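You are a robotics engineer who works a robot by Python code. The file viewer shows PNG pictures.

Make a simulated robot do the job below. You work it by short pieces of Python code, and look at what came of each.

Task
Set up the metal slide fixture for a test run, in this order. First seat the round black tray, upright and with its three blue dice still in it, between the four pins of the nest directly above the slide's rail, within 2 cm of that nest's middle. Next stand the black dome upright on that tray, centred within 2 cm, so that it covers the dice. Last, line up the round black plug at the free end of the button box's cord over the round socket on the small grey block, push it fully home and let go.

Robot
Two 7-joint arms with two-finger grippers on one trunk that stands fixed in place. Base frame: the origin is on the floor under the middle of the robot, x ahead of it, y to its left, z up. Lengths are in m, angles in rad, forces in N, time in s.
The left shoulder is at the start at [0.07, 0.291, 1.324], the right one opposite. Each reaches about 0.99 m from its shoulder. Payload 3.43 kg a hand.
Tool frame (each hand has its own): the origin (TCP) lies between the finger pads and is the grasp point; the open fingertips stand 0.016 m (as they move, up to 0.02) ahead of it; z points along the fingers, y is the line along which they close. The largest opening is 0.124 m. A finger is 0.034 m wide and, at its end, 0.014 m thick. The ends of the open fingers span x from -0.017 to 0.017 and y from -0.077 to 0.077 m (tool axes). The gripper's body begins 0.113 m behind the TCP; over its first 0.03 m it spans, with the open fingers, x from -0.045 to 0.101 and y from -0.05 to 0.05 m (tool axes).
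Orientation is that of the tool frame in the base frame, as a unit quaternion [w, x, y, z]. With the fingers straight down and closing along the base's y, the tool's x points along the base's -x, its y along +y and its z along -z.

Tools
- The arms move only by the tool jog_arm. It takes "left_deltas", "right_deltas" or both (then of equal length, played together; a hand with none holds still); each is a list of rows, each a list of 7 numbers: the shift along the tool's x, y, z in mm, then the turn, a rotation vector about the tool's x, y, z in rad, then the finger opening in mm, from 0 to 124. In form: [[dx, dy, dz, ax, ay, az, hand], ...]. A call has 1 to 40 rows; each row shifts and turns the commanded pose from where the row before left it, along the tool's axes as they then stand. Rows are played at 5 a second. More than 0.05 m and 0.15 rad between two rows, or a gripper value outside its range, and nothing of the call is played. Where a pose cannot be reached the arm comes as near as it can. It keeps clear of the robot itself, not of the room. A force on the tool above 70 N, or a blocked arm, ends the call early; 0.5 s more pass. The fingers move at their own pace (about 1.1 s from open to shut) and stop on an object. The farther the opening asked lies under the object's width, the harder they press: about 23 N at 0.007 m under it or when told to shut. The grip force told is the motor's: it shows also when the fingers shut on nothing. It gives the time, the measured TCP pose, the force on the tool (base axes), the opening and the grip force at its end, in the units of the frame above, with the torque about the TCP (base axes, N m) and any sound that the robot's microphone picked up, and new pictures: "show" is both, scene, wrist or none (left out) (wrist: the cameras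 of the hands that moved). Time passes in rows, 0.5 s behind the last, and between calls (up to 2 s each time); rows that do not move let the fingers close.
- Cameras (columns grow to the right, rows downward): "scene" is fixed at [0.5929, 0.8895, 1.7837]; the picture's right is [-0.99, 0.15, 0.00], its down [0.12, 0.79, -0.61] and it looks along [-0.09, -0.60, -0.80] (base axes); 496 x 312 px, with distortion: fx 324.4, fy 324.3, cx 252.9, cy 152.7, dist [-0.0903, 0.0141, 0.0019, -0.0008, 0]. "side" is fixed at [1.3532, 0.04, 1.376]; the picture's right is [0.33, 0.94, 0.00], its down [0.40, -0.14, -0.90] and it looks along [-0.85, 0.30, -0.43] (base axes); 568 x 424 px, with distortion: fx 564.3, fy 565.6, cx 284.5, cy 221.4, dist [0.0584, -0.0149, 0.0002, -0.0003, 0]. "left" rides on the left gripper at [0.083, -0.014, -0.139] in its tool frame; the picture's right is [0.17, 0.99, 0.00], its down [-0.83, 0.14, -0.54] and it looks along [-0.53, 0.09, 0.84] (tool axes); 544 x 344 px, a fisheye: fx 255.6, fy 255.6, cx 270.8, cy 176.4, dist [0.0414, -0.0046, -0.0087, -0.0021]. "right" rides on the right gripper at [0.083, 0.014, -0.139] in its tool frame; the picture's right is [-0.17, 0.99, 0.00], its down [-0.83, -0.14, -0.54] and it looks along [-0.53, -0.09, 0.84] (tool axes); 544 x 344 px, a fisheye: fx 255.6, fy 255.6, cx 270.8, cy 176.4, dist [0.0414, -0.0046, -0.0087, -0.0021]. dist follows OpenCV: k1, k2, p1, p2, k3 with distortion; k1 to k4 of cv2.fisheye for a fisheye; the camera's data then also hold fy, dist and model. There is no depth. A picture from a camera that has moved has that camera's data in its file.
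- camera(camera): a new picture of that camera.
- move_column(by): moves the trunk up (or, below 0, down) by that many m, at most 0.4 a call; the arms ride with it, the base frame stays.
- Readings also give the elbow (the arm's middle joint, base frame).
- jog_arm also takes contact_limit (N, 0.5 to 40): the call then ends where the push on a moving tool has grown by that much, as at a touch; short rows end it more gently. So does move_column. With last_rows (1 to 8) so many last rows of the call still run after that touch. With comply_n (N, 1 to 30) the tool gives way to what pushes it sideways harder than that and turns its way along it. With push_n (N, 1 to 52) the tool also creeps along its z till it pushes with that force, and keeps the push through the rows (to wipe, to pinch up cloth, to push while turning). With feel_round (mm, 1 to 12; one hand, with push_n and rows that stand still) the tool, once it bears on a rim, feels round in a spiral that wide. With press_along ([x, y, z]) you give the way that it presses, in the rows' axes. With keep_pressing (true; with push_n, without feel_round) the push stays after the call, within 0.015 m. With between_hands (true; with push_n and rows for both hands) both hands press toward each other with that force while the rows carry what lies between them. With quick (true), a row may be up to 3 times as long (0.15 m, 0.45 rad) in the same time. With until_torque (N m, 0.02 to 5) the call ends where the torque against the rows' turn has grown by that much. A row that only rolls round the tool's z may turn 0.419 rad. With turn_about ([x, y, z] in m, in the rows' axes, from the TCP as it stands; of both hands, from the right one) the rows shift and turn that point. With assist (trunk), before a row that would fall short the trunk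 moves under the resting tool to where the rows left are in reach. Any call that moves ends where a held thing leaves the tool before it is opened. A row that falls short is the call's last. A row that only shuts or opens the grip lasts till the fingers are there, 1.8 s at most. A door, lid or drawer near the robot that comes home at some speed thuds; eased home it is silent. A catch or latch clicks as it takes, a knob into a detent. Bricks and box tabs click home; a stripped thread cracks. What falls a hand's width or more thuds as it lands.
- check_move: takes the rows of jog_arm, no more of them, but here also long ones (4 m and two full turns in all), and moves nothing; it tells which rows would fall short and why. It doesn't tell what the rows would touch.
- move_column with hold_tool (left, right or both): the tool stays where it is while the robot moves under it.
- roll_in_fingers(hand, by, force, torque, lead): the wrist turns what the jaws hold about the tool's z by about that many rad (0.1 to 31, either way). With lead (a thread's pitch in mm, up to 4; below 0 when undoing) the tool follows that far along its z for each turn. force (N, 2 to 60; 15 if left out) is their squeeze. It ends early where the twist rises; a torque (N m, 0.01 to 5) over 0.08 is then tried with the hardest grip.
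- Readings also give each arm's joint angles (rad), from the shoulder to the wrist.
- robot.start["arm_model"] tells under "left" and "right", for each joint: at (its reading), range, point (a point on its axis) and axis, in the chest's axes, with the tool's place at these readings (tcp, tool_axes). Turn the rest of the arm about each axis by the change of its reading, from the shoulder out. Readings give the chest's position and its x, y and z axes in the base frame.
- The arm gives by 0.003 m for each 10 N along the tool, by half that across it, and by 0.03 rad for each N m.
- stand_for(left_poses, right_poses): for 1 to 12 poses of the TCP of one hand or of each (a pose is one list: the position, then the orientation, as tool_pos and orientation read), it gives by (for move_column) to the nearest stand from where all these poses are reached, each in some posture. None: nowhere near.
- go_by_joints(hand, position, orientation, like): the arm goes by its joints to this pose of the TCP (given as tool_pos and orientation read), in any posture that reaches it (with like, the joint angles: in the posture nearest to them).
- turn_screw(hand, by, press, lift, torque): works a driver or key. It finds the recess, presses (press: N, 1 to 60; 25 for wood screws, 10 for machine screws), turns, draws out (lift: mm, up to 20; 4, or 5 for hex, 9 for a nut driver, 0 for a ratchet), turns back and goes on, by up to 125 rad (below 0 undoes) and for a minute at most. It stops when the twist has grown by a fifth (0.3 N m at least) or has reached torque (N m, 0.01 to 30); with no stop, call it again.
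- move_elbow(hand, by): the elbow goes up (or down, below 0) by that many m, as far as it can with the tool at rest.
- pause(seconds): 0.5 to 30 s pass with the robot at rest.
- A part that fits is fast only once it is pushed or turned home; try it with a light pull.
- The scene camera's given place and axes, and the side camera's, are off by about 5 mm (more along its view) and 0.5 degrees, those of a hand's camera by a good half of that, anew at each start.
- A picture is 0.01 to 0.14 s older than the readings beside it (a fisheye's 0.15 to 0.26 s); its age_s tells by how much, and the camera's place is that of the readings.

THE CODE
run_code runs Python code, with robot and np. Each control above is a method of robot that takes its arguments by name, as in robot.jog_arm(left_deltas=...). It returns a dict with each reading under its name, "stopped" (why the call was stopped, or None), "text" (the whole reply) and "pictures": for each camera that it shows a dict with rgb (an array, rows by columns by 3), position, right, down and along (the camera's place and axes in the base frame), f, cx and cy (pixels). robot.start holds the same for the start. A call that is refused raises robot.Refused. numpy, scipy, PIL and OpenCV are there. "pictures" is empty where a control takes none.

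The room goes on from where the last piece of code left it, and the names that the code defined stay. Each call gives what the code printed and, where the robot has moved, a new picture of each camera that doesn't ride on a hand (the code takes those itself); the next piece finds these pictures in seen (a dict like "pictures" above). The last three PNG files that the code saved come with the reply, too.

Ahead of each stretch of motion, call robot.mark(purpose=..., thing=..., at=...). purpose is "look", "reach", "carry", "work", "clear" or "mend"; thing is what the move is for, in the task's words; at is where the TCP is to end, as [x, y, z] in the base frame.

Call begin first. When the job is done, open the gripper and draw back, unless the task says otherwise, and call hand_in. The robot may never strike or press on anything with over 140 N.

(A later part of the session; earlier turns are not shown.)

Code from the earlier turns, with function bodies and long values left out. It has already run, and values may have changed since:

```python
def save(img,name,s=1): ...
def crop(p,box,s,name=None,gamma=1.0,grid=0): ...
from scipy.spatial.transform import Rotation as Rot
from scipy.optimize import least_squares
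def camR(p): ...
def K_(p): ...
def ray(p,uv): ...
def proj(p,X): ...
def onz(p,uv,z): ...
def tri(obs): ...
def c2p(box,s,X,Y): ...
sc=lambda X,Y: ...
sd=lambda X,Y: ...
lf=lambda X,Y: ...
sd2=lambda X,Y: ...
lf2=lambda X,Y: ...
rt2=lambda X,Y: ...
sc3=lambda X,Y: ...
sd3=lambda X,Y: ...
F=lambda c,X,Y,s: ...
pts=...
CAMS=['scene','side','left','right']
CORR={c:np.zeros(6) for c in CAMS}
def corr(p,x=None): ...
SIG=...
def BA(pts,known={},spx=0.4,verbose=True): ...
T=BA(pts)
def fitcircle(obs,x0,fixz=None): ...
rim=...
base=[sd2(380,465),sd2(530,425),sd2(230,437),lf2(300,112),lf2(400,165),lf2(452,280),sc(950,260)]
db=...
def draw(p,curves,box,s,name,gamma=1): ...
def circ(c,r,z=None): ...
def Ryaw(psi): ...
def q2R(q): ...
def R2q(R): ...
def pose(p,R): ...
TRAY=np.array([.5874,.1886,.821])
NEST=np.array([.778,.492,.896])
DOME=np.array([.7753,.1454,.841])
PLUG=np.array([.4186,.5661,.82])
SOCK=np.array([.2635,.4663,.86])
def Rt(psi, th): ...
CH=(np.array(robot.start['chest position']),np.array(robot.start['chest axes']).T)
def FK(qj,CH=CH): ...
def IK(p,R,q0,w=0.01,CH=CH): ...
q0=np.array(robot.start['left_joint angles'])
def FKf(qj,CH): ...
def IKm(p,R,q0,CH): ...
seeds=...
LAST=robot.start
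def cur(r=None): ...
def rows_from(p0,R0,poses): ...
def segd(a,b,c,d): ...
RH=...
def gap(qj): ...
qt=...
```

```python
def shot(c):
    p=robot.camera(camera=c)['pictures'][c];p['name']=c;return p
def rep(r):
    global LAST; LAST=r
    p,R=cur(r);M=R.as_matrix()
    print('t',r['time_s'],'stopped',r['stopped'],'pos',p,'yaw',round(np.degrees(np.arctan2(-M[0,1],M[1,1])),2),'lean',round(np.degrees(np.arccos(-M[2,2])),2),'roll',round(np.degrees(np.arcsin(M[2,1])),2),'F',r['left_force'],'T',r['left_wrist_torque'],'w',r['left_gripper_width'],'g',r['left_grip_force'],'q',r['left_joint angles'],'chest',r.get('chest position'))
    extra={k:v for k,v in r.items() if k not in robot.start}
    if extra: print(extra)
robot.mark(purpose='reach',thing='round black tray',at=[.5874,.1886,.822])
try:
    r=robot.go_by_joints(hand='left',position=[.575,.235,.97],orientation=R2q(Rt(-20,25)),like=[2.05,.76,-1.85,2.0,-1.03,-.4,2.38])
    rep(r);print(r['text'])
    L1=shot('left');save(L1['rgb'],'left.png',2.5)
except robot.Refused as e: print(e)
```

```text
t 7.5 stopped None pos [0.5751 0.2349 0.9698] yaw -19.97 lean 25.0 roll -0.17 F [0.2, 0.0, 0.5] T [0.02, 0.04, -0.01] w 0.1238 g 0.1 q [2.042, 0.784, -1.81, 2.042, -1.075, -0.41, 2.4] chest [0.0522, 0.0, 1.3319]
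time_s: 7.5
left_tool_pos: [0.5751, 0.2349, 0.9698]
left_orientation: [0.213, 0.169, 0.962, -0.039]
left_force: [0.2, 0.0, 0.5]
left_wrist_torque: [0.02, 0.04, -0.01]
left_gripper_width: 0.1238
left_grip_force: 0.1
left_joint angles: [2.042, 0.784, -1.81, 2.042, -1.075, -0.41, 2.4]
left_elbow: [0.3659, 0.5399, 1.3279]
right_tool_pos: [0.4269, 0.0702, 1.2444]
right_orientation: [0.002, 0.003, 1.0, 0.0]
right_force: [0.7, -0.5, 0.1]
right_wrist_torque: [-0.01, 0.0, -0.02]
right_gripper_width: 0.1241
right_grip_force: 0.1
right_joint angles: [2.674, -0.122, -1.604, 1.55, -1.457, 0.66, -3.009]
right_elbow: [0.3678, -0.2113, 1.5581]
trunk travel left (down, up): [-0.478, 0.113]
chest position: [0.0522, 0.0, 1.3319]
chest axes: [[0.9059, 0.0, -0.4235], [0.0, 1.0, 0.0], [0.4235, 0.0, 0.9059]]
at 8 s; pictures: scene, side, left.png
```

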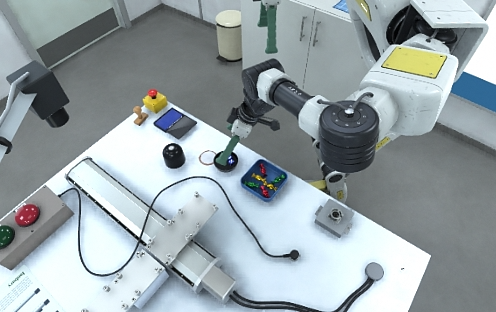

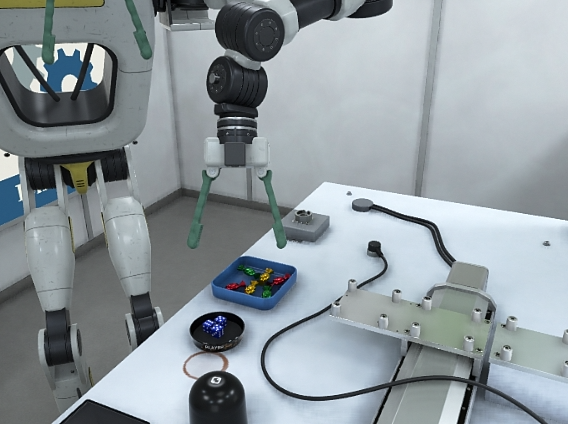

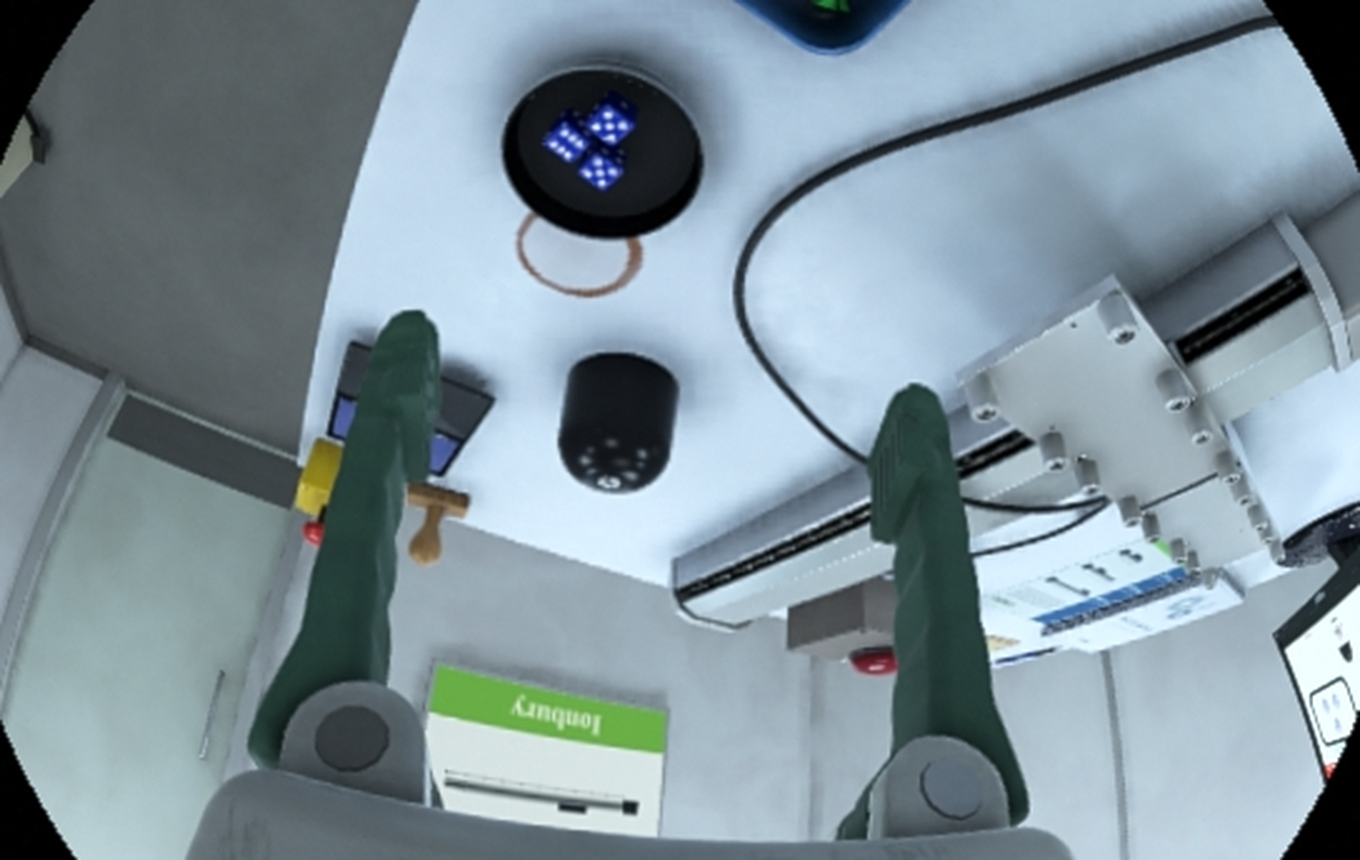

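```python
S1={c:dict(seen[c],name=c) for c in ['scene','side']}
draw(L1,[circ([.5877,.1887,.8175],.0438),circ([.587,.1885,.797],.0388),circ([.7754,.1452,.798],.038)]+[T[k] for k in ['die1','die2','die3','dometop','stain']],(190,15,300,205),7,'c1.png',gamma=.6)
draw(L1,[T['pin'+k] for k in 'ABCDEFGHIJ'],(375,100,530,245),8,'c2.png')
p,R=cur()
draw(S1['side'],[p+R.apply([0,s*.062,0]) for s in (1,-1)]+[p+R.apply([0,s*.07,.016]) for s in (1,-1)],(175,150,305,260),9,'c3.png');
```

```text
at 8 s; pictures: c1.png, c2.png, c3.png
```

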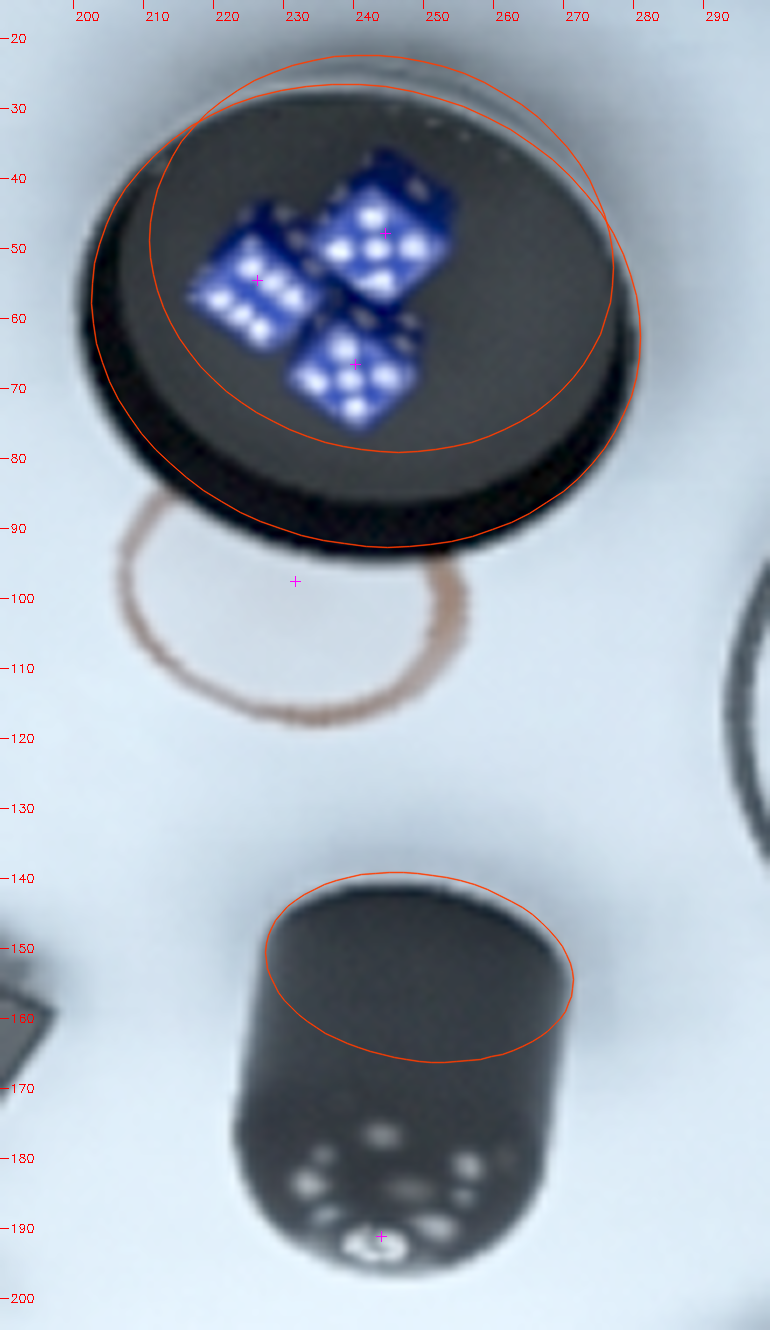

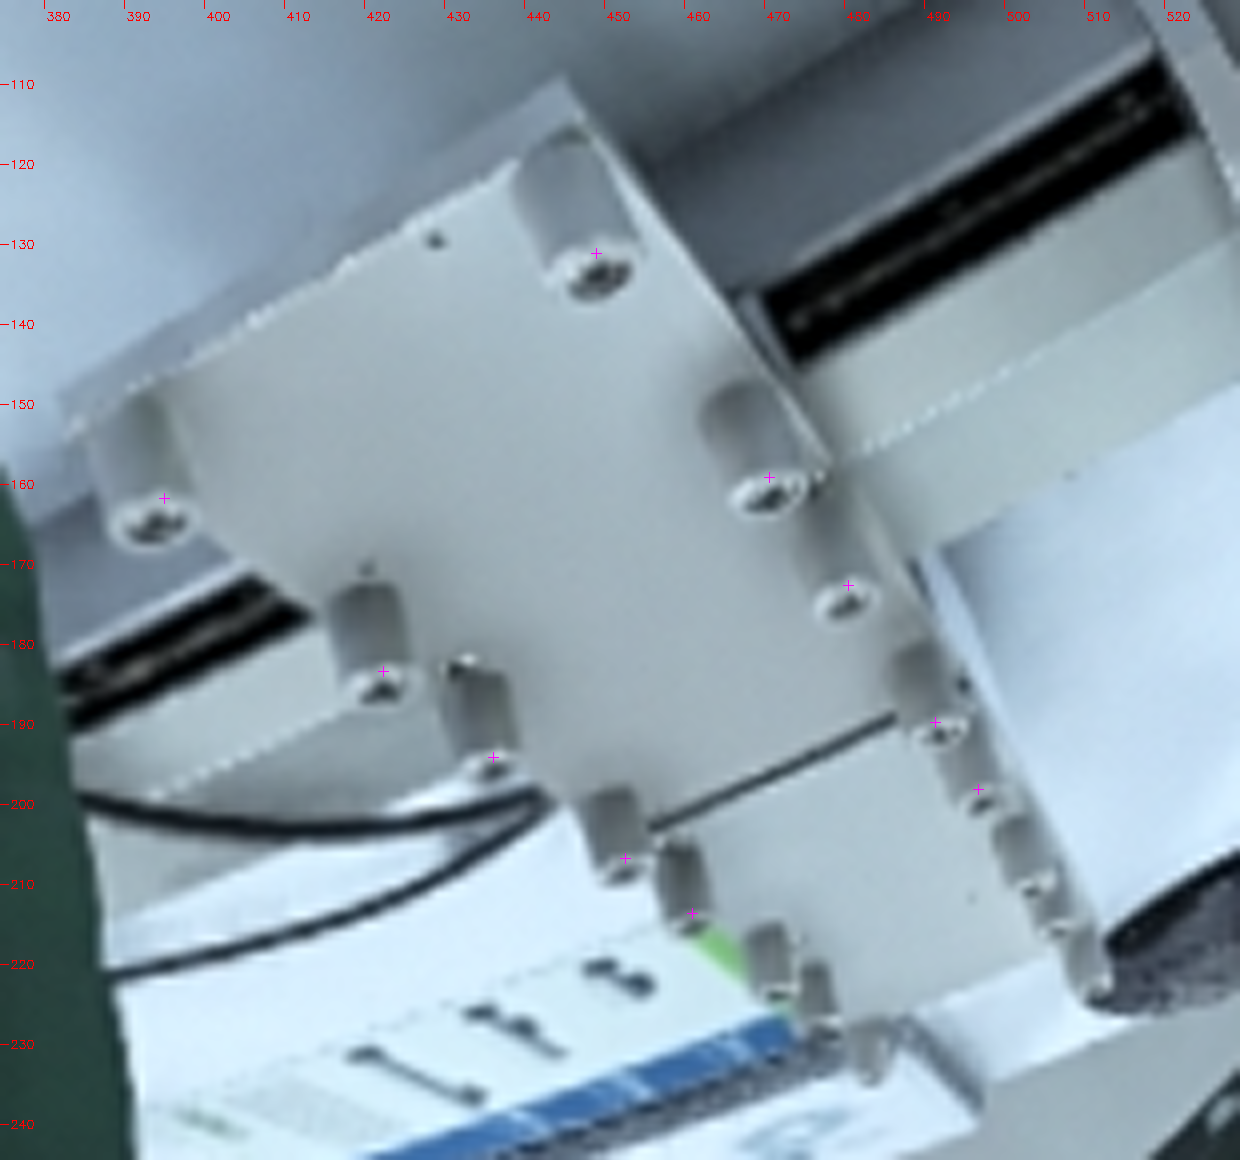

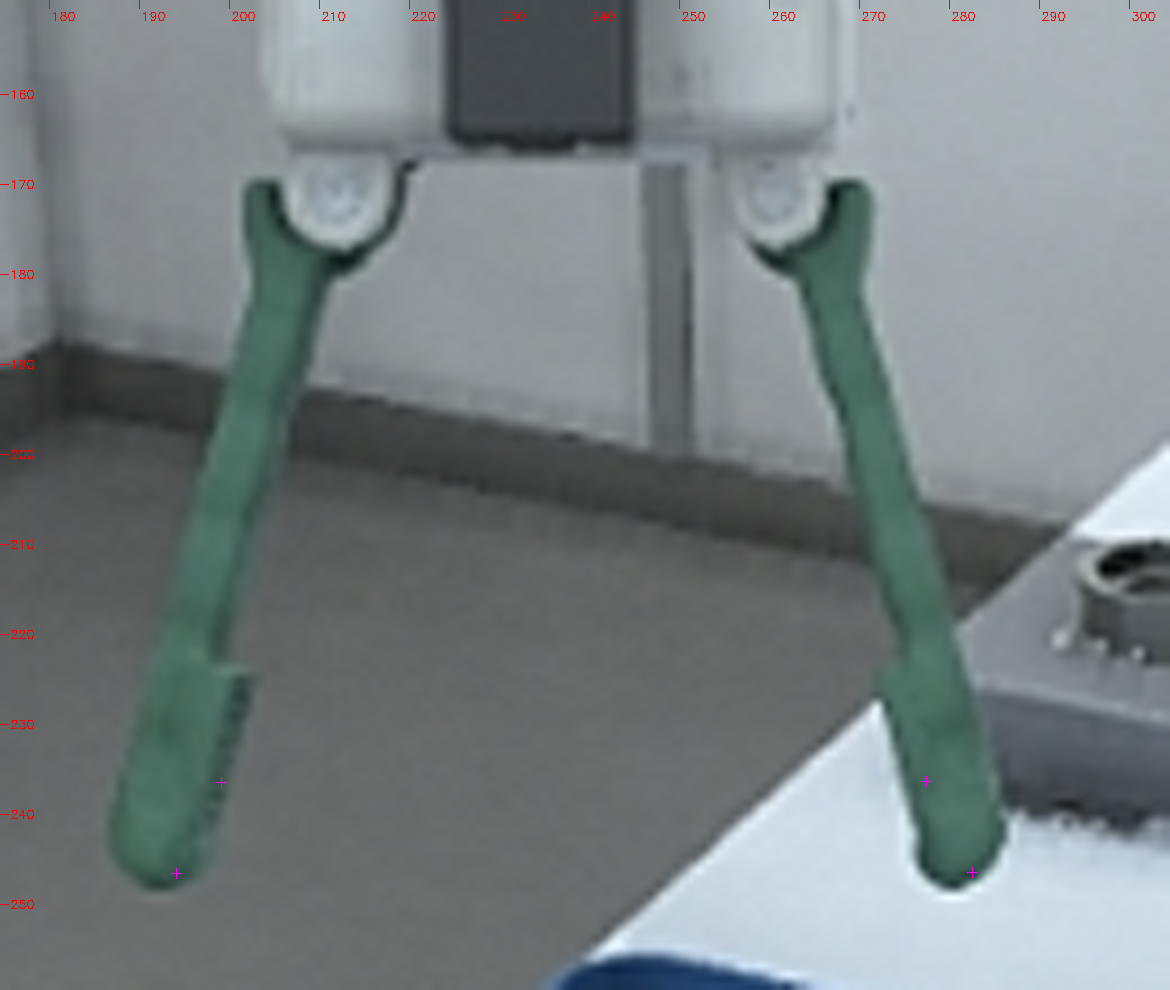

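```python
a1=lambda X,Y:(L1,c2p((190,15),7,X,Y));a2=lambda X,Y:(L1,c2p((375,100),8,X,Y))
for k,o in {'die1':a1(255,298),'die2':a1(376,248),'die3':a1(351,379),'dometop':a1(376,1246),'pinG':a2(595,272),'pinH':a2(154,524),'pinF':a2(767,495),'pinE':a2(381,688),'pinB':a2(845,603),'pinA':a2(491,768),'pinC':a2(938,732),'pinD':a2(622,870),'pinJ':a2(982,802),'pinI':a2(691,926)}.items(): pts[k].append(o)
p,R=cur()
pts['tipmid1']=[(S1['side'],c2p((175,150),9,557,880))]
KN={'tipmid1':(p+R.apply([0,0,.016]),np.array([.0007,.0007,.002]))}
pts['hole']=[a2(435,240),sd(161,183),lf(199,223)]
pts['hole2']=[a2(367,569),sd(346,343),lf(262,486)]
T=BA(pts,KN)
rim+= [a1(78,310),a1(385,565),a1(635,355),a1(150,465),a1(560,510),a1(130,170),a1(250,540)]
base+=[a1(400,68),a1(500,110)]
db+=[a1(390,884),a1(310,900),a1(480,900),a1(545,940)]
print('rim',fitcircle(rim,[.58,.19,.82,.045]))
print('base',fitcircle(base,[.58,.19,.8,.042],fixz=T['stain'][2]))
print('dome',fitcircle(db,[.775,.145,.797,.036]))
fl=[a1(120,260),a1(150,380),a1(250,470),a1(380,503),a1(520,470),a1(600,380),a1(612,310),sd2(160,310),sd2(200,240),sd2(520,190),sd2(595,250),lf2(187,270),lf2(240,385),lf2(330,432)]
print('floor',fitcircle(fl,[.58,.19,.805,.04]))
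```

```text
scene [1.8783 0.3667 8.0732] [-0.2444 -0.092  -0.2402]
side [ 4.9525 -0.7693  2.3939] [-0.1338 -0.3231  0.4575]
left [ 4.4198 -0.7226 -2.4753] [-0.4094 -0.0909 -0.1078]
right [-0.308   1.2691 -5.2005] [ 0.0321  0.073  -0.1346]
pinA [0.7768 0.4419 0.8928] [2.  1.3 1.6] [[-0.2, 0.0], [0.1, -0.0], [-0.1, -0.4], [0.0, 0.2]]
pinB [0.7243 0.4946 0.8923] [2.  1.3 1.7] [[-0.1, -0.3], [0.1, 0.1], [-0.1, 0.1], [0.2, -0.1]]
pinC [0.7764 0.5473 0.8922] [2.1 1.4 1.8] [[0.2, 0.2], [0.2, -0.1], [-0.2, -0.3], [-0.2, 0.2]]
pinD [0.8289 0.4944 0.8922] [2.2 1.5 1.7] [[0.6, 0.4], [-0.1, 0.2], [-0.4, 0.4], [0.2, 0.0]]
pinE [0.7435 0.4081 0.8928] [2.  1.3 1.6] [[0.1, -0.4], [-0.2, 0.0], [0.4, 0.3], [-0.0, -0.1]]
pinF [0.6909 0.4608 0.8924] [1.9 1.2 1.6] [[0.2, -1.0], [0.1, 0.2], [0.1, 0.2], [0.1, -0.1]]
pinG [0.6382 0.4081 0.8926] [1.8 1.2 1.6] [[-0.1, -0.5], [-0.1, 0.0], [0.2, 0.1], [0.0, -0.1]]
pinH [0.6917 0.3561 0.8928] [1.9 1.2 1.5] [[-0.3, -0.3], [-0.1, 0.1], [0.2, -0.1]]
pinI [0.8633 0.5287 0.8922] [2.2 1.5 1.8] [[0.0, 0.0], [-0.1, 0.0], [0.1, 0.2], [-0.0, -0.1]]
pinJ [0.8101 0.5811 0.8923] [2.2 1.5 1.8] [[0.0, 0.6], [-0.1, -0.2], [-0.0, 0.1], [-0.3, -0.0]]
dometop [0.7745 0.1478 0.8752] [2.1 1.3 1.5] [[-0.3, 0.1], [-0.3, -0.0], [-0.1, -0.0], [0.1, -0.1], [0.3, 0.0]]
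stain [0.6511 0.1557 0.8001] [2.  1.3 1.7] [[-0.2, 0.3], [-0.1, -0.1], [-0.0, -0.0]]
plugtop [0.4168 0.5675 0.8231] [1.8 1.2 2.3] [[-0.1, -0.1], [-0.2, 0.4], [-0.0, -0.0], [0.9, -0.0]]
sock [0.2621 0.4675 0.8445] [2.2 1.4 2.4] [[0.1, -0.2], [0.1, 0.1]]
disc [0.1902 0.6531 0.8132] [2.5 1.6 2.9] [[-0.0, 0.1], [-0.1, -0.0]]
screw [0.0981 0.6596 0.8026] [2.8 1.7 3.1] [[-0.2, 0.4], [-0.3, -0.2]]
screw2 [0.5036 0.9362 0.803 ] [2.4 2.1 2.8] [[-0.0, -0.0], [0.1, 0.2], [-0.3, -0.2]]
die1 [0.5729 0.1783 0.8234] [1.7 1.2 1.6] [[0.3, -0.0], [-0.1, 0.2], [-0.2, 0.3], [0.0, 0.1], [-0.2, -0.2]]
die2 [0.5681 0.1996 0.8236] [1.7 1.2 1.6] [[-0.4, -0.1], [-0.1, 0.3], [-0.2, -0.1], [0.1, 0.5], [0.2, -0.1]]
die3 [0.5907 0.1889 0.8233] [1.7 1.2 1.6] [[0.0, 0.0], [0.1, 0.1], [-0.0, 0.2], [0.2, -0.1], [-0.0, -0.1]]
tipmid1 [0.5812 0.2319 0.9575] [0.7 0.8 1.7] [[0.4, 0.1]]
hole [0.6508 0.3932 0.8756] [1.8 1.2 1.6] [[-0.2, 0.0], [0.2, -0.1], [0.1, -0.1]]
hole2 [0.7331 0.406  0.8757] [2.  1.3 1.6] [[-0.3, 0.0], [0.6, -0.2], [-0.1, -0.4]]
rim (array([0.5869, 0.1901, 0.8206, 0.0444]), array([ 0.3,  0.4,  0.1,  0.3, -0.7, -0.4, -0.3, -1.2, -0.4,  0.2, -0.8,
       -0.3, -0.6, -0.1, -1.2, -0.1, -0.1,  0. ,  0.3,  0.4, -0.2, -0.2,
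        0.6,  0.9,  0.7]))
base (array([0.5861, 0.1901, 0.8001, 0.0388]), array([-0.3,  0.4, -0.1,  0.1, -0. ,  0.2, -0.2,  0.3, -0.4,  0. ]))
dome (array([0.7747, 0.1474, 0.8024, 0.0386]), array([ 0.1,  0.5,  0.1,  0.1,  0.2,  0. ,  0. ,  0.3, -0.2, -0.4, -0. ,
       -0. , -0.1, -0.2]))
floor (array([0.587 , 0.1896, 0.8085, 0.0405]), array([ 0.1,  0.1,  0.1, -0. ,  0.1, -0. , -0.3,  0. ,  0.2,  0.1,  0.2,
       -1. , -0.1,  0.2]))
at 8 s; pictures: none, as the robot has not moved
```

```python
from scipy.spatial.transform import Slerp
from scipy.special import comb
def ease(n):
    t=np.arange(1,n+1)/n; return 0.5-0.5*np.cos(np.pi*t)
def bez(C,s):
    C=np.array(C,float);n=len(C)-1;u=np.linspace(0,1,400)
    B=sum(comb(n,i)*(u**i*(1-u)**(n-i))[:,None]*C[i] for i in range(n+1))
    L=np.r_[0,np.cumsum(np.linalg.norm(np.diff(B,axis=0),axis=1))];L/=L[-1]
    return np.stack([np.interp(s,L,B[:,k]) for k in range(3)],1)
def sm(s,a,b):
    x=np.clip((s-a)/(b-a),0,1);return 0.5*(x+x*x*(3-2*x))
def plan(C,o0,o1,g0,g1,n,ra=(0,1),ga=(0,1)):
    s=ease(n);X=bez(C,s);k=sm(s,*ra);kg=sm(s,*ga)
    return [(X[i],Rt(o0[0]+(o1[0]-o0[0])*k[i],o0[1]+(o1[1]-o0[1])*k[i]),g0+(g1-g0)*kg[i]) for i in range(n)]
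def mk(poses,start=None):
    rows=rows_from(*(start or cur()),poses);A=np.array(rows)
    print('rows',len(rows),'max step',np.linalg.norm(A[:,:3],axis=1).max().round(1),np.linalg.norm(A[:,3:6],axis=1).max().round(3))
    return rows
TRAY=np.array([.5868,.1899,.8258])
p,R=cur()
poses=plan([p,TRAY+[0,0,.10],TRAY+[0,0,.06],TRAY],(-20,25),(-15,25),124,108,10,ra=(0,.7),ga=(0,.7))
rows=mk(poses);c=robot.check_move(left_deltas=rows);print(c['text'])
if 'short' not in c['text']:
    robot.mark(purpose='reach',thing='round black tray',at=TRAY.tolist())
    r=robot.jog_arm(left_deltas=rows);rep(r)
    L2=shot('left');S2=shot('side')
    draw(L2,[circ([.5869,.1901,.8206],.0444),cur()[0]],(100,30,440,260),4,'c1.png',gamma=.6)
    crop(S2,(160,270,280,380),9,'c2.png',gamma=.7)
```

```text
rows 10 max step 24.2 0.023
every row is in reach
t 9.8 stopped None pos [0.5877 0.1902 0.8256] yaw -15.24 lean 24.67 roll 0.27 F [0.9, -0.3, 0.3] T [0.0, 0.0, 0.02] w 0.1079 g 0.0 q [1.787, 0.583, -1.909, 1.775, -0.834, -0.599, 2.332] chest [0.0512, -0.0002, 1.3314]
{"left joints allow a turn about the tool's z of": [5.585, -0.873]}
at 10 s; pictures: scene, side, c1.png, c2.png
```

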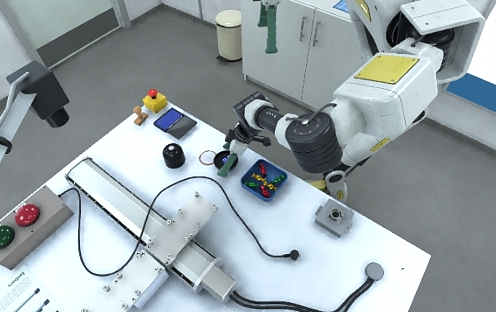

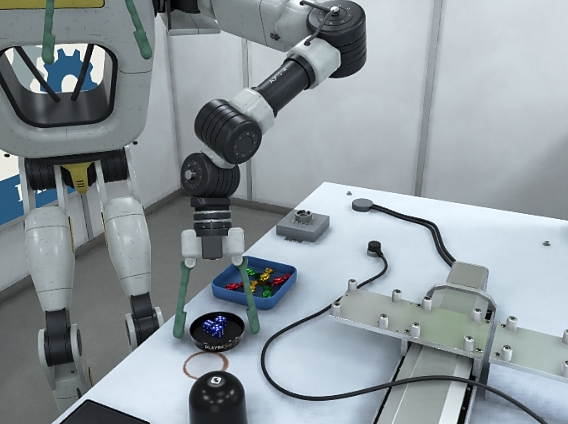

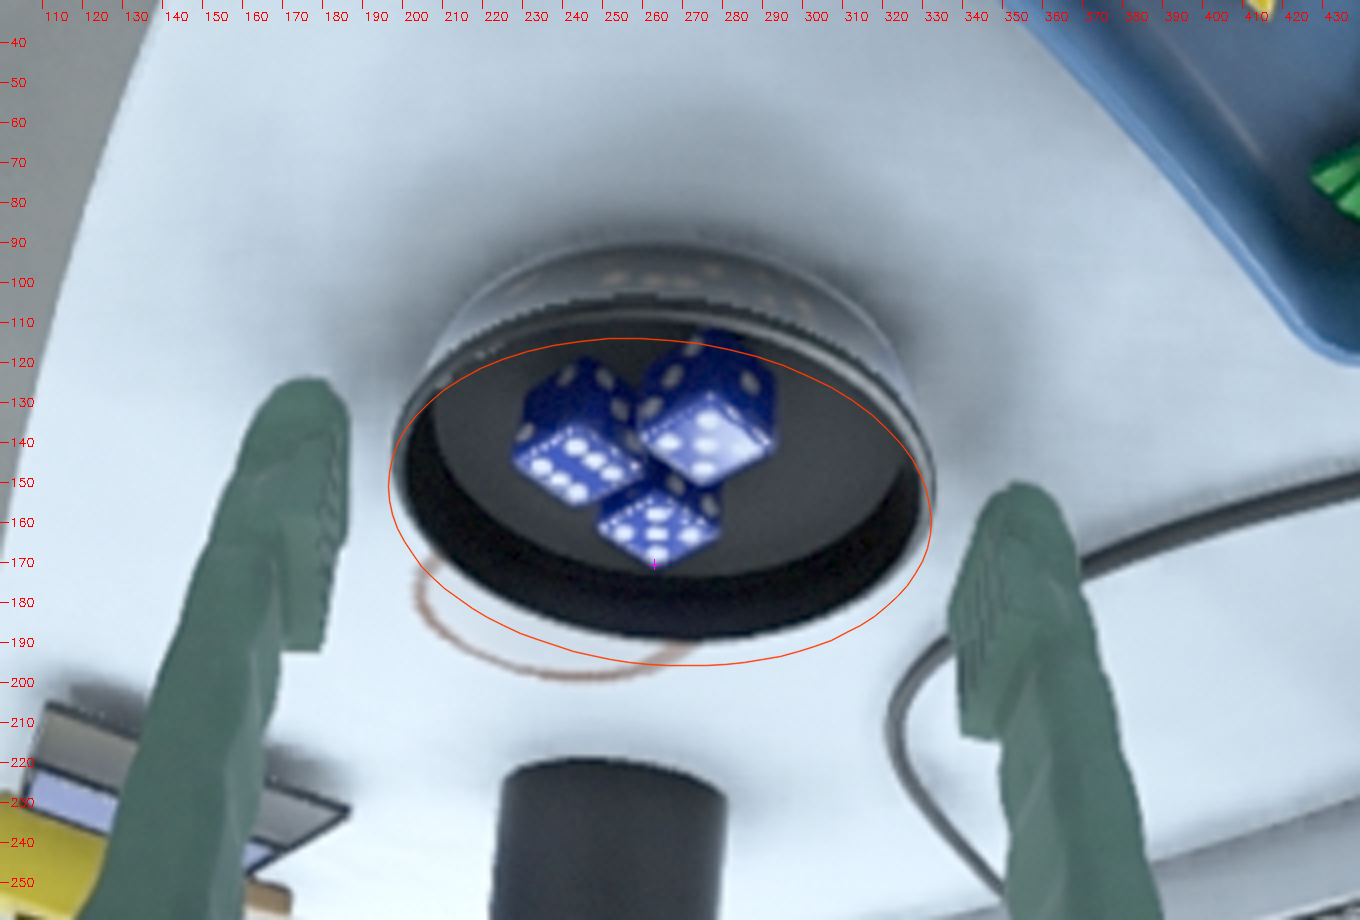

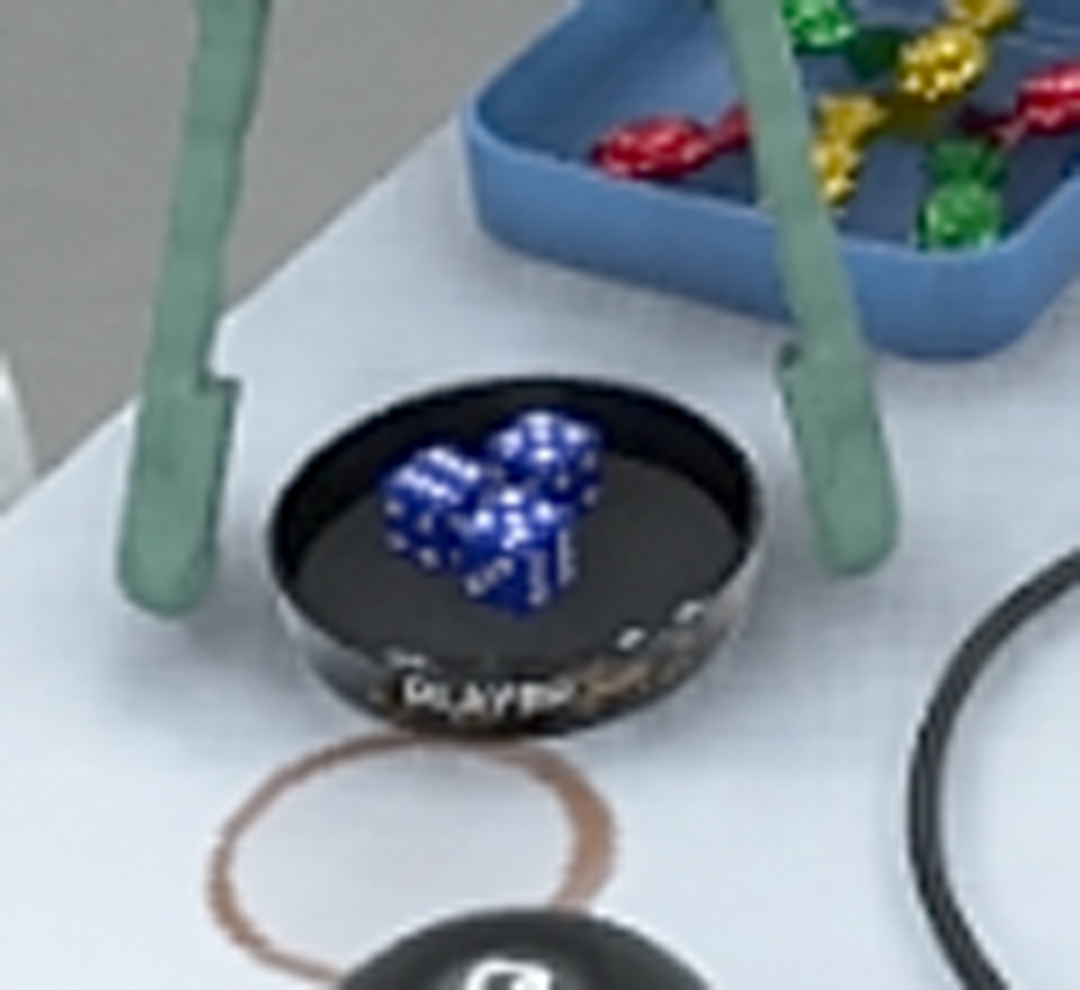

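```python
r=robot.camera(camera='left');print(r['text'][:300]);L2=r['pictures']['left'];L2['name']='left'
draw(L2,[circ([.5869,.1901,.8206],.0444),cur()[0],circ([.7747,.1474,.801],.0384)]+[T[k] for k in T if k[:3] in('pin','die','dom')],(100,30,544,344),3,'c1.png',gamma=.6)
crop(L2,(190,80,340,200),8,'c2.png',gamma=.6,grid=10);
```

```text
taken
at 10 s; pictures: c1.png, c2.png
```

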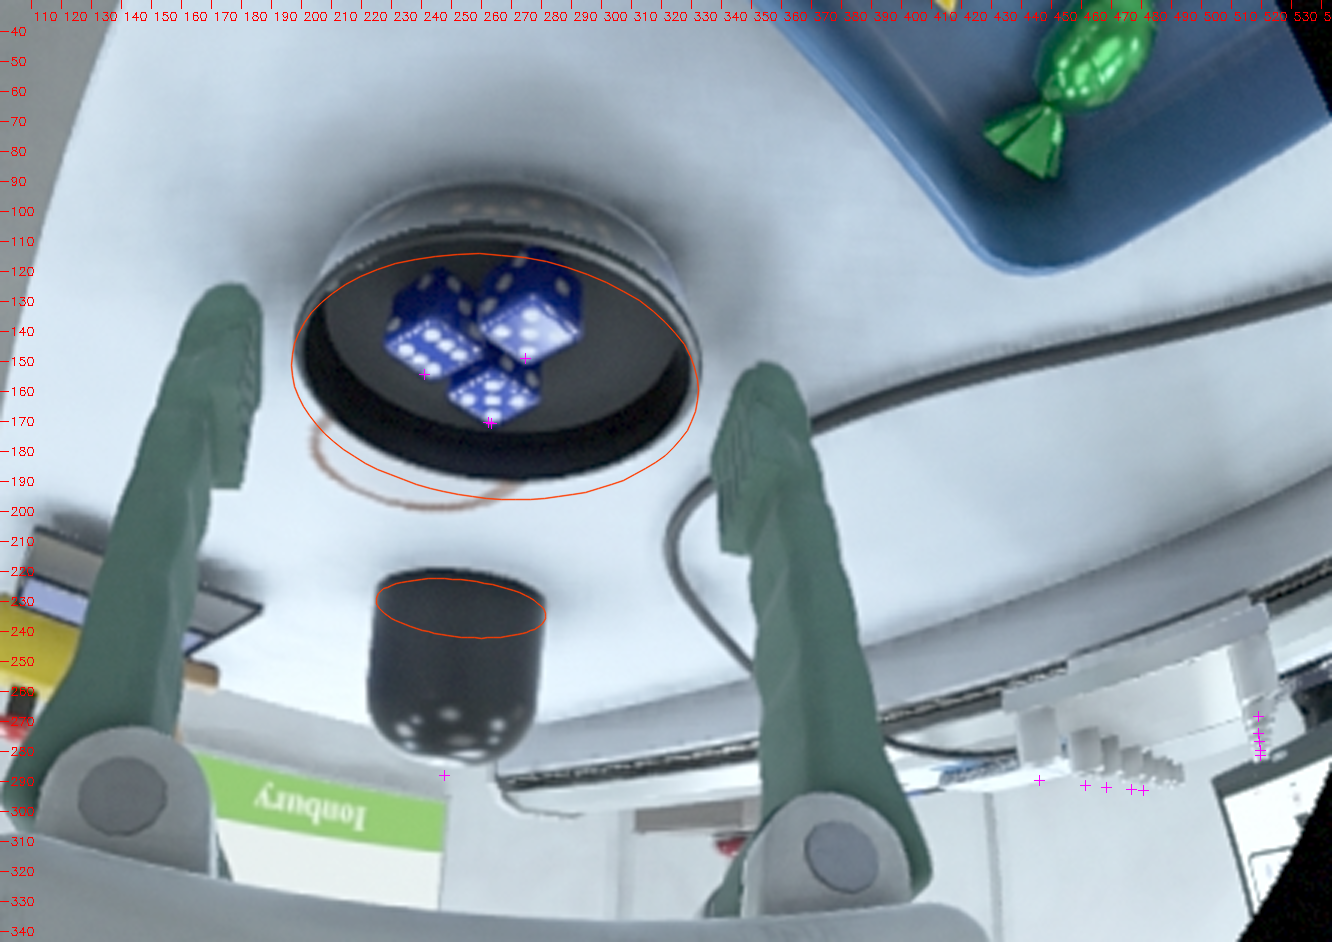

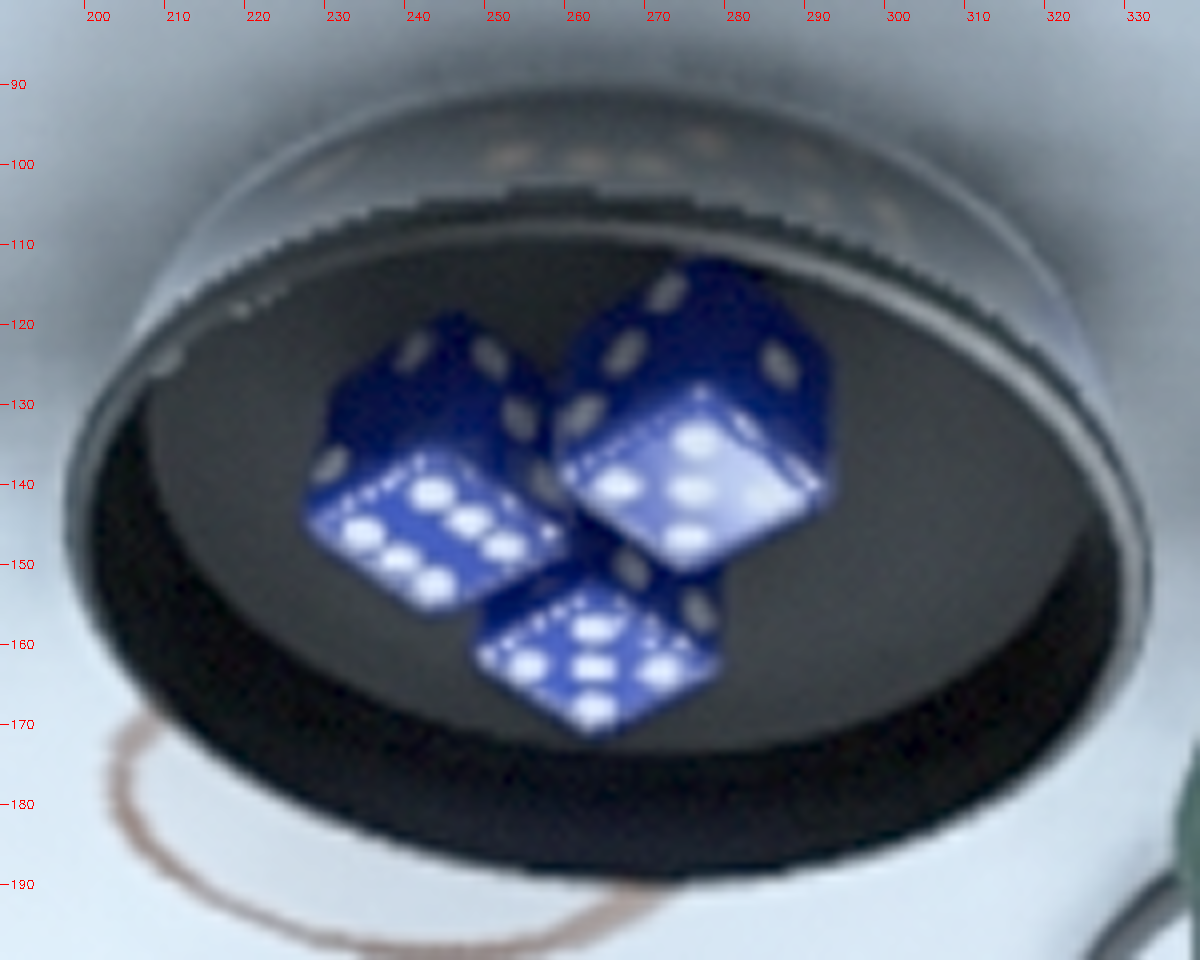

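```python
print(L2['position'],cur()[0]+cur()[1].apply([.083,-.014,-.139]))
b1=lambda X,Y:(L2,c2p((100,30),3,X,Y));b2=lambda X,Y:(L2,c2p((190,80),8,X,Y))
for k,o in {'die1':b2(433,539),'die2':b2(691,490),'die3':b2(593,668),'pinH':b1(1040,764),'pinE':b1(1087,771),'dometop':b1(446,761)}.items(): pts[k].append(o)
p,R=cur()
pts['tipmid2']=[(S2,c2p((160,270),9,(165+850)/2,(610+568)/2))]
KN['tipmid2']=(p+R.apply([0,0,.018]),np.array([.001,.001,.002]))
T=BA(pts,KN)
```

```text
[0.4545 0.2122 0.9163] [0.4552 0.2113 0.9172]
scene [ 3.3576 -0.0487  5.9866] [-0.3629 -0.1685 -0.9159]
side [10.8934  1.1534 -2.1039] [-0.0503 -0.6842 -0.3598]
left [ 3.0176  2.7358 -4.8134] [ 0.2726  0.6523 -0.3319]
right [-2.8614  1.8461 -7.8521] [ 0.126  0.357 -0.312]
pinA [0.775  0.4471 0.8922] [1.5 1.2 1.5] [[-0.2, -0.1], [0.1, -0.2], [0.0, -0.1], [-0.1, -0.2]]
pinB [0.7217 0.4995 0.8926] [1.5 1.1 1.6] [[-0.0, -0.4], [0.2, -0.2], [0.2, 0.3], [-0.2, -0.4]]
pinC [0.7733 0.553  0.8925] [1.5 1.3 1.6] [[0.2, 0.2], [-0.0, -0.2], [0.2, 0.1], [-0.5, 0.0]]
pinD [0.8266 0.5006 0.8918] [1.6 1.3 1.6] [[0.5, 0.4], [-0.2, 0.2], [-0.1, 1.0], [0.1, -0.1]]
pinE [0.7419 0.413  0.8911] [1.3 1.1 1.5] [[0.2, -0.3], [0.1, 0.3], [0.7, 0.1], [-0.3, -1.3], [0.0, 2.1]]
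pinF [0.6888 0.4652 0.8927] [1.4 1.1 1.5] [[0.2, -1.1], [0.4, -0.2], [0.3, 0.3], [-0.4, -0.4]]
pinG [0.6368 0.4118 0.8928] [1.4 1.  1.5] [[-0.1, -0.6], [0.5, -0.6], [0.3, 0.1], [-0.5, -0.3]]
pinH [0.6909 0.36   0.8906] [1.3 1.  1.5] [[-0.3, -0.2], [0.3, 0.5], [-0.1, -1.6], [0.1, 1.2]]
pinI [0.8606 0.5356 0.8919] [1.6 1.4 1.7] [[-0.0, 0.1], [-0.5, 0.2], [0.5, 0.9], [-0.0, -0.1]]
pinJ [0.8066 0.5874 0.8927] [1.6 1.4 1.7] [[0.0, 0.7], [-0.5, -0.0], [0.5, 0.6], [-0.5, -0.1]]
dometop [0.7766 0.1507 0.871 ] [1.4 1.  1.5] [[-0.4, 0.1], [-0.4, 0.4], [-0.6, -0.0], [0.4, -0.5], [0.4, -1.1], [0.1, 1.7]]
stain [0.6522 0.1578 0.7957] [1.5 1.  1.6] [[-0.3, 0.4], [-0.2, -0.1], [0.1, -0.1]]
plugtop [0.4129 0.5695 0.8236] [1.6 1.  2. ] [[0.0, -0.0], [-0.0, 0.3], [-0.2, -0.1], [0.8, 0.1]]
sock [0.2585 0.4664 0.8437] [2.2 1.3 2.1] [[0.1, -0.2], [0.1, 0.1]]
disc [0.1846 0.6523 0.8142] [2.5 1.5 2.5] [[-0.0, 0.0], [-0.0, -0.0]]
screw [0.0919 0.6578 0.8035] [2.9 1.7 2.8] [[-0.2, 0.4], [-0.3, -0.2]]
screw2 [0.4963 0.9403 0.807 ] [2.2 2.  2.5] [[-0.2, 0.2], [0.0, 0.4], [0.2, -0.4]]
die1 [0.5734 0.1794 0.8192] [1.2 0.9 1.4] [[0.2, 0.1], [0.1, -0.3], [-0.4, 0.4], [0.0, 0.2], [0.8, -1.1], [-0.4, 0.4]]
die2 [0.5684 0.2005 0.8193] [1.2 0.9 1.4] [[-0.6, 0.2], [0.1, -0.4], [-0.6, 0.0], [0.1, 0.5], [0.8, -0.9], [-0.1, 0.6]]
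die3 [0.5913 0.1901 0.819 ] [1.3 0.9 1.4] [[-0.2, 0.3], [0.2, -0.4], [-0.3, 0.3], [0.1, -0.1], [0.6, -1.0], [-0.2, 0.6]]
tipmid1 [0.5813 0.2321 0.9555] [0.7 0.7 1.3] [[0.3, 0.0]]
hole [0.6496 0.397  0.8752] [1.4 1.  1.5] [[-0.7, -0.1], [0.6, -0.6], [0.1, -0.0]]
hole2 [0.7319 0.4107 0.8749] [1.5 1.1 1.5] [[-0.6, -0.2], [0.8, -0.4], [-0.1, -0.1]]
tipmid2 [0.5953 0.188  0.8068] [1.  0.8 1.6] [[0.0, -0.2]]
at 10 s; pictures: none, as the robot has not moved
```

```python
PCORR={}
def corr(p,x=None,y=None):
    x=CORR[p['name']] if x is None else x
    y=PCORR.get(id(p),np.zeros(6)) if y is None else y
    R=camR(p); U,_,Vt=np.linalg.svd(R); R=U@Vt
    R2=Rot.from_rotvec(y[3:]).as_matrix()@R@Rot.from_rotvec(x[3:]).as_matrix()
    q=dict(p); q['position']=p['position']+R@x[:3]+y[:3]; q['right'],q['down'],q['along']=R2.T
    return q
PS=np.array([.0015]*3+[np.radians(.2)]*3)
def BA(pts,known={},spx=0.35,verbose=True):
    ks=list(pts); X0=np.array([tri(pts[k])[0] if len(pts[k])>1 else known[k][0] for k in ks])
    pics={}
    for i,k in enumerate(ks):
        for p,uv in pts[k]: pics.setdefault(id(p),[p,[],[]]);pics[id(p)][1].append(i);pics[id(p)][2].append(uv)
    hp=[i for i in pics if pics[i][0]['name'] in('left','right')];n0=24+6*len(hp)
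    def res(v):
        cs={c:v[6*i:6*i+6] for i,c in enumerate(CAMS)}; ps={h:v[24+6*i:30+6*i] for i,h in enumerate(hp)}; X=v[n0:].reshape(-1,3); r=[cs[c]/SIG[c] for c in CAMS]+[ps[h]/PS for h in hp]
        for i,(p,ix,uv) in pics.items():
            r.append(((proj(corr(p,cs[p['name']],ps.get(i,np.zeros(6))),X[ix])-np.array(uv))/spx).ravel())
        for k in known: r.append((X[ks.index(k)]-known[k][0])/known[k][1])
        return np.concatenate(r)
    s=least_squares(res,np.r_[np.zeros(n0),X0.ravel()],x_scale=0.003)
    for i,c in enumerate(CAMS): CORR[c]=s.x[6*i:6*i+6]
    for i,h in enumerate(hp): PCORR[h]=s.x[24+6*i:30+6*i]
    X=s.x[n0:].reshape(-1,3); out=dict(zip(ks,X))
    cov=np.linalg.inv(s.jac.T@s.jac); sd_=np.sqrt(np.diag(cov))
    for i,c in enumerate(CAMS): print(c,(CORR[c][:3]*1000).round(1),np.degrees(CORR[c][3:]).round(2),'sd',(sd_[6*i:6*i+3]*1000).round(1))
    for h in hp: print(' pic',pics[h][0]['name'],pics[h][0]['position'],(PCORR[h][:3]*1000).round(1),np.degrees(PCORR[h][3:]).round(2))
    if verbose:
        for i,k in enumerate(ks): print(k,out[k],np.round(sd_[n0+3*i:n0+3+3*i]*1000,1),[np.round(proj(corr(p),out[k])-uv,1).tolist() for p,uv in pts[k]])
    return out
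KN['tipmid1']=(KN['tipmid1'][0],np.array([.0015,.0015,.002]));KN['tipmid2']=(KN['tipmid2'][0],np.array([.0015,.0015,.002]))
T=BA(pts,KN)
rim2=rim+[b2(64,510),b2(1153,590),b2(640,882),b2(300,812),b2(950,822),b2(130,680),b2(1090,720)]
print('rim',fitcircle(rim2,[.58,.19,.82,.045]))
base2=base+[b2(600,88),b2(350,130),b2(900,150),b2(1030,255),b2(220,225)]
print('base',fitcircle(base2,[.58,.19,.8,.04]))
fl2=fl+[b2(146,410),b2(200,550),b2(350,680),b2(660,755),b2(900,715),b2(1040,610)]
print('floor',fitcircle(fl2,[.58,.19,.805,.04]))
def trueTCP(pic,r=None):
    p,R=cur(r);y=PCORR[id(pic)];dR=Rot.from_rotvec(y[3:]);return pic['position']+y[:3]+dR.apply(p-pic['position']),dR*R
print(trueTCP(L2)[0],cur()[0])
```

```text
scene [ 1.1 -0.9  7.7] [-0.42 -0.05 -0.14] sd [3.2 2.9 3.7]
side [2.2 1.8 1.1] [-0.07 -0.11  0.31] sd [2.4 2.6 3.3]
left [ 3.9  0.1 -1.9] [-0.31  0.01  0.14] sd [1.2 1.7 1.7]
right [-0.2  1.4 -4.2] [0.15 0.05 0.04] sd [1.7 1.9 2.7]
 pic left [0.4013 0.5042 1.2117] [ 0.2  0.6 -0.1] [ 0.05 -0.04  0.01]
 pic left [0.4444 0.2667 1.062 ] [-0.4  0.9 -1.9] [ 0.03  0.07 -0.07]
 pic left [0.4545 0.2122 0.9163] [0.1 0.5 1.9] [-0.   -0.22  0.  ]
 pic right [0.3429 0.0851 1.3828] [ 0.2 -0.2  0.8] [ 0.06  0.09 -0.  ]
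pinA [0.7778 0.4426 0.8914] [1.9 1.4 1.6] [[-0.2, 0.0], [0.1, -0.0], [-0.1, -0.4], [0.1, 0.2]]
pinB [0.7254 0.4955 0.8912] [1.9 1.5 1.6] [[-0.1, -0.3], [0.1, 0.0], [-0.1, 0.1], [0.2, -0.2]]
pinC [0.7777 0.5482 0.8913] [2.  1.6 1.6] [[0.1, 0.2], [0.2, -0.1], [-0.1, -0.3], [-0.2, 0.2]]
pinD [0.8302 0.4951 0.891 ] [2.  1.6 1.7] [[0.5, 0.5], [-0.1, 0.2], [-0.4, 0.4], [0.2, 0.1]]
pinE [0.7442 0.4089 0.8912] [1.9 1.3 1.5] [[0.2, -0.4], [-0.1, 0.1], [0.5, 0.2], [0.1, -0.2], [-0.2, 0.2]]
pinF [0.6919 0.4618 0.8911] [1.9 1.4 1.5] [[0.1, -0.9], [0.2, 0.2], [0.2, 0.1], [0.1, -0.1]]
pinG [0.639  0.4091 0.8912] [1.8 1.3 1.5] [[-0.2, -0.5], [-0.0, 0.0], [0.2, 0.0], [0.0, -0.1]]
pinH [0.6924 0.3568 0.8912] [1.8 1.2 1.5] [[-0.3, -0.4], [-0.2, 0.1], [0.2, 0.0], [0.1, -0.1]]
pinI [0.8646 0.5294 0.8912] [2.1 1.7 1.7] [[-0.0, 0.1], [-0.1, 0.1], [0.1, 0.2], [-0.0, -0.0]]
pinJ [0.8114 0.5819 0.8916] [2.1 1.7 1.7] [[-0.0, 0.6], [-0.2, -0.2], [-0.0, 0.1], [-0.3, 0.0]]
dometop [0.7747 0.148  0.8723] [1.9 1.2 1.6] [[-0.2, 0.2], [-0.4, 0.1], [-0.2, -0.1], [0.1, -0.3], [0.2, 0.0], [0.2, 0.2]]
stain [0.6513 0.1564 0.7974] [2.  1.2 1.7] [[-0.2, 0.3], [-0.1, -0.1], [-0.0, -0.0]]
plugtop [0.4175 0.5696 0.8222] [2.2 1.7 1.9] [[-0.1, -0.1], [-0.2, 0.4], [-0.1, -0.1], [0.7, 0.0]]
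sock [0.2625 0.4695 0.8432] [2.6 1.7 2.1] [[0.1, -0.2], [0.1, 0.1]]
disc [0.191  0.6557 0.8127] [2.9 2.2 2.4] [[-0.0, 0.1], [-0.0, -0.0]]
screw [0.099  0.6623 0.8022] [3.3 2.4 2.6] [[-0.2, 0.3], [-0.3, -0.2]]
screw2 [0.5054 0.9388 0.8036] [2.6 3.1 2.4] [[0.0, -0.1], [0.1, 0.1], [-0.3, -0.2]]
die1 [0.573  0.1796 0.821 ] [1.8 1.1 1.5] [[0.6, -0.1], [0.0, 0.3], [-0.1, 0.3], [0.1, 0.2], [0.0, -0.1], [-0.3, -0.1]]
die2 [0.5682 0.2004 0.821 ] [1.8 1.1 1.5] [[-0.4, -0.0], [-0.2, 0.2], [-0.3, -0.1], [0.1, 0.5], [0.1, -0.0], [0.2, 0.0]]
die3 [0.5908 0.1898 0.8208] [1.8 1.1 1.5] [[0.1, 0.0], [0.0, 0.0], [-0.0, 0.2], [0.2, -0.1], [-0.1, 0.0], [0.1, -0.0]]
tipmid1 [0.5812 0.2319 0.9556] [1.4 1.  1.4] [[0.1, 0.0]]
hole [0.6515 0.3942 0.8741] [1.8 1.3 1.5] [[-0.2, 0.1], [0.2, -0.2], [0.1, -0.2]]
hole2 [0.7339 0.4068 0.8742] [1.9 1.3 1.5] [[-0.3, 0.1], [0.5, -0.2], [-0.2, -0.4]]
tipmid2 [0.5952 0.1872 0.8083] [1.4 1.1 1.6] [[0.1, -0.1]]
rim (array([0.5869, 0.1909, 0.8182, 0.0446]), array([ 0.1,  0.4, -0.1,  0.1, -0.8, -0.6, -0.3, -1.4, -0.5,  0.3, -0.8,
       -0.3, -0.7, -0.1, -1.3, -0. , -0.2, -0. , -0.1,  0.2, -0.2, -0.7,
        0.5,  0.6,  0.4,  0.5,  0.6,  0.1,  1. , -0.3,  0.4, -0.5]))
base (array([0.5872, 0.1915, 0.8006, 0.0414]), array([-0. ,  0.1, -0.1, -0.2, -0. , -0.2, -0.5,  0.1, -1. , -0.6,  0.3,
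        0.7,  0.2,  0. ]))
floor (array([0.5869, 0.1911, 0.8056, 0.0407]), array([ 0.3,  0.4,  0.3,  0.2,  0.1, -0.3, -0.7,  0.3,  0.3,  0. , -0.1,
       -0.8,  0.1,  0.4,  0.3, -1.1, -0.5,  0. ,  0.7,  0.1]))
[0.5882 0.1907 0.8281] [0.5877 0.1902 0.8256]
at 10 s; pictures: none, as the robot has not moved
```

```python
p,R=cur()
tp=p+[-.0005,0,-.004]
poses=[(p+(tp-p)*.6,R,101),(tp,R,95),(tp,R,88),(tp,R,80),(tp,R,80)]
robot.mark(purpose='reach',thing='round black tray',at=tp.tolist())
r=robot.jog_arm(left_deltas=mk(poses));rep(r);G1=r
L3=shot('left');S3=shot('side')
crop(L3,(150,70,380,230),6,'c1.png',gamma=.6,grid=10)
crop(S3,(160,270,280,380),9,'c2.png',gamma=.7);
```

```text
rows 5 max step 2.4 0.0
t 11.6 stopped None pos [0.5844 0.1903 0.8223] yaw -15.2 lean 24.83 roll -0.07 F [-1.3, -0.6, 2.3] T [-0.03, 0.01, -0.02] w 0.0894 g 20.8 q [1.778, 0.588, -1.909, 1.773, -0.82, -0.602, 2.321] chest [0.0508, -0.0003, 1.3315]
{'left_mean force': [0.03, -0.59, 2.68], 'right_mean force': [-0.06, -0.06, -0.53], "left joints allow a turn about the tool's z of": [5.585, -0.873]}
at 12 s; pictures: scene, side, c1.png, c2.png
```

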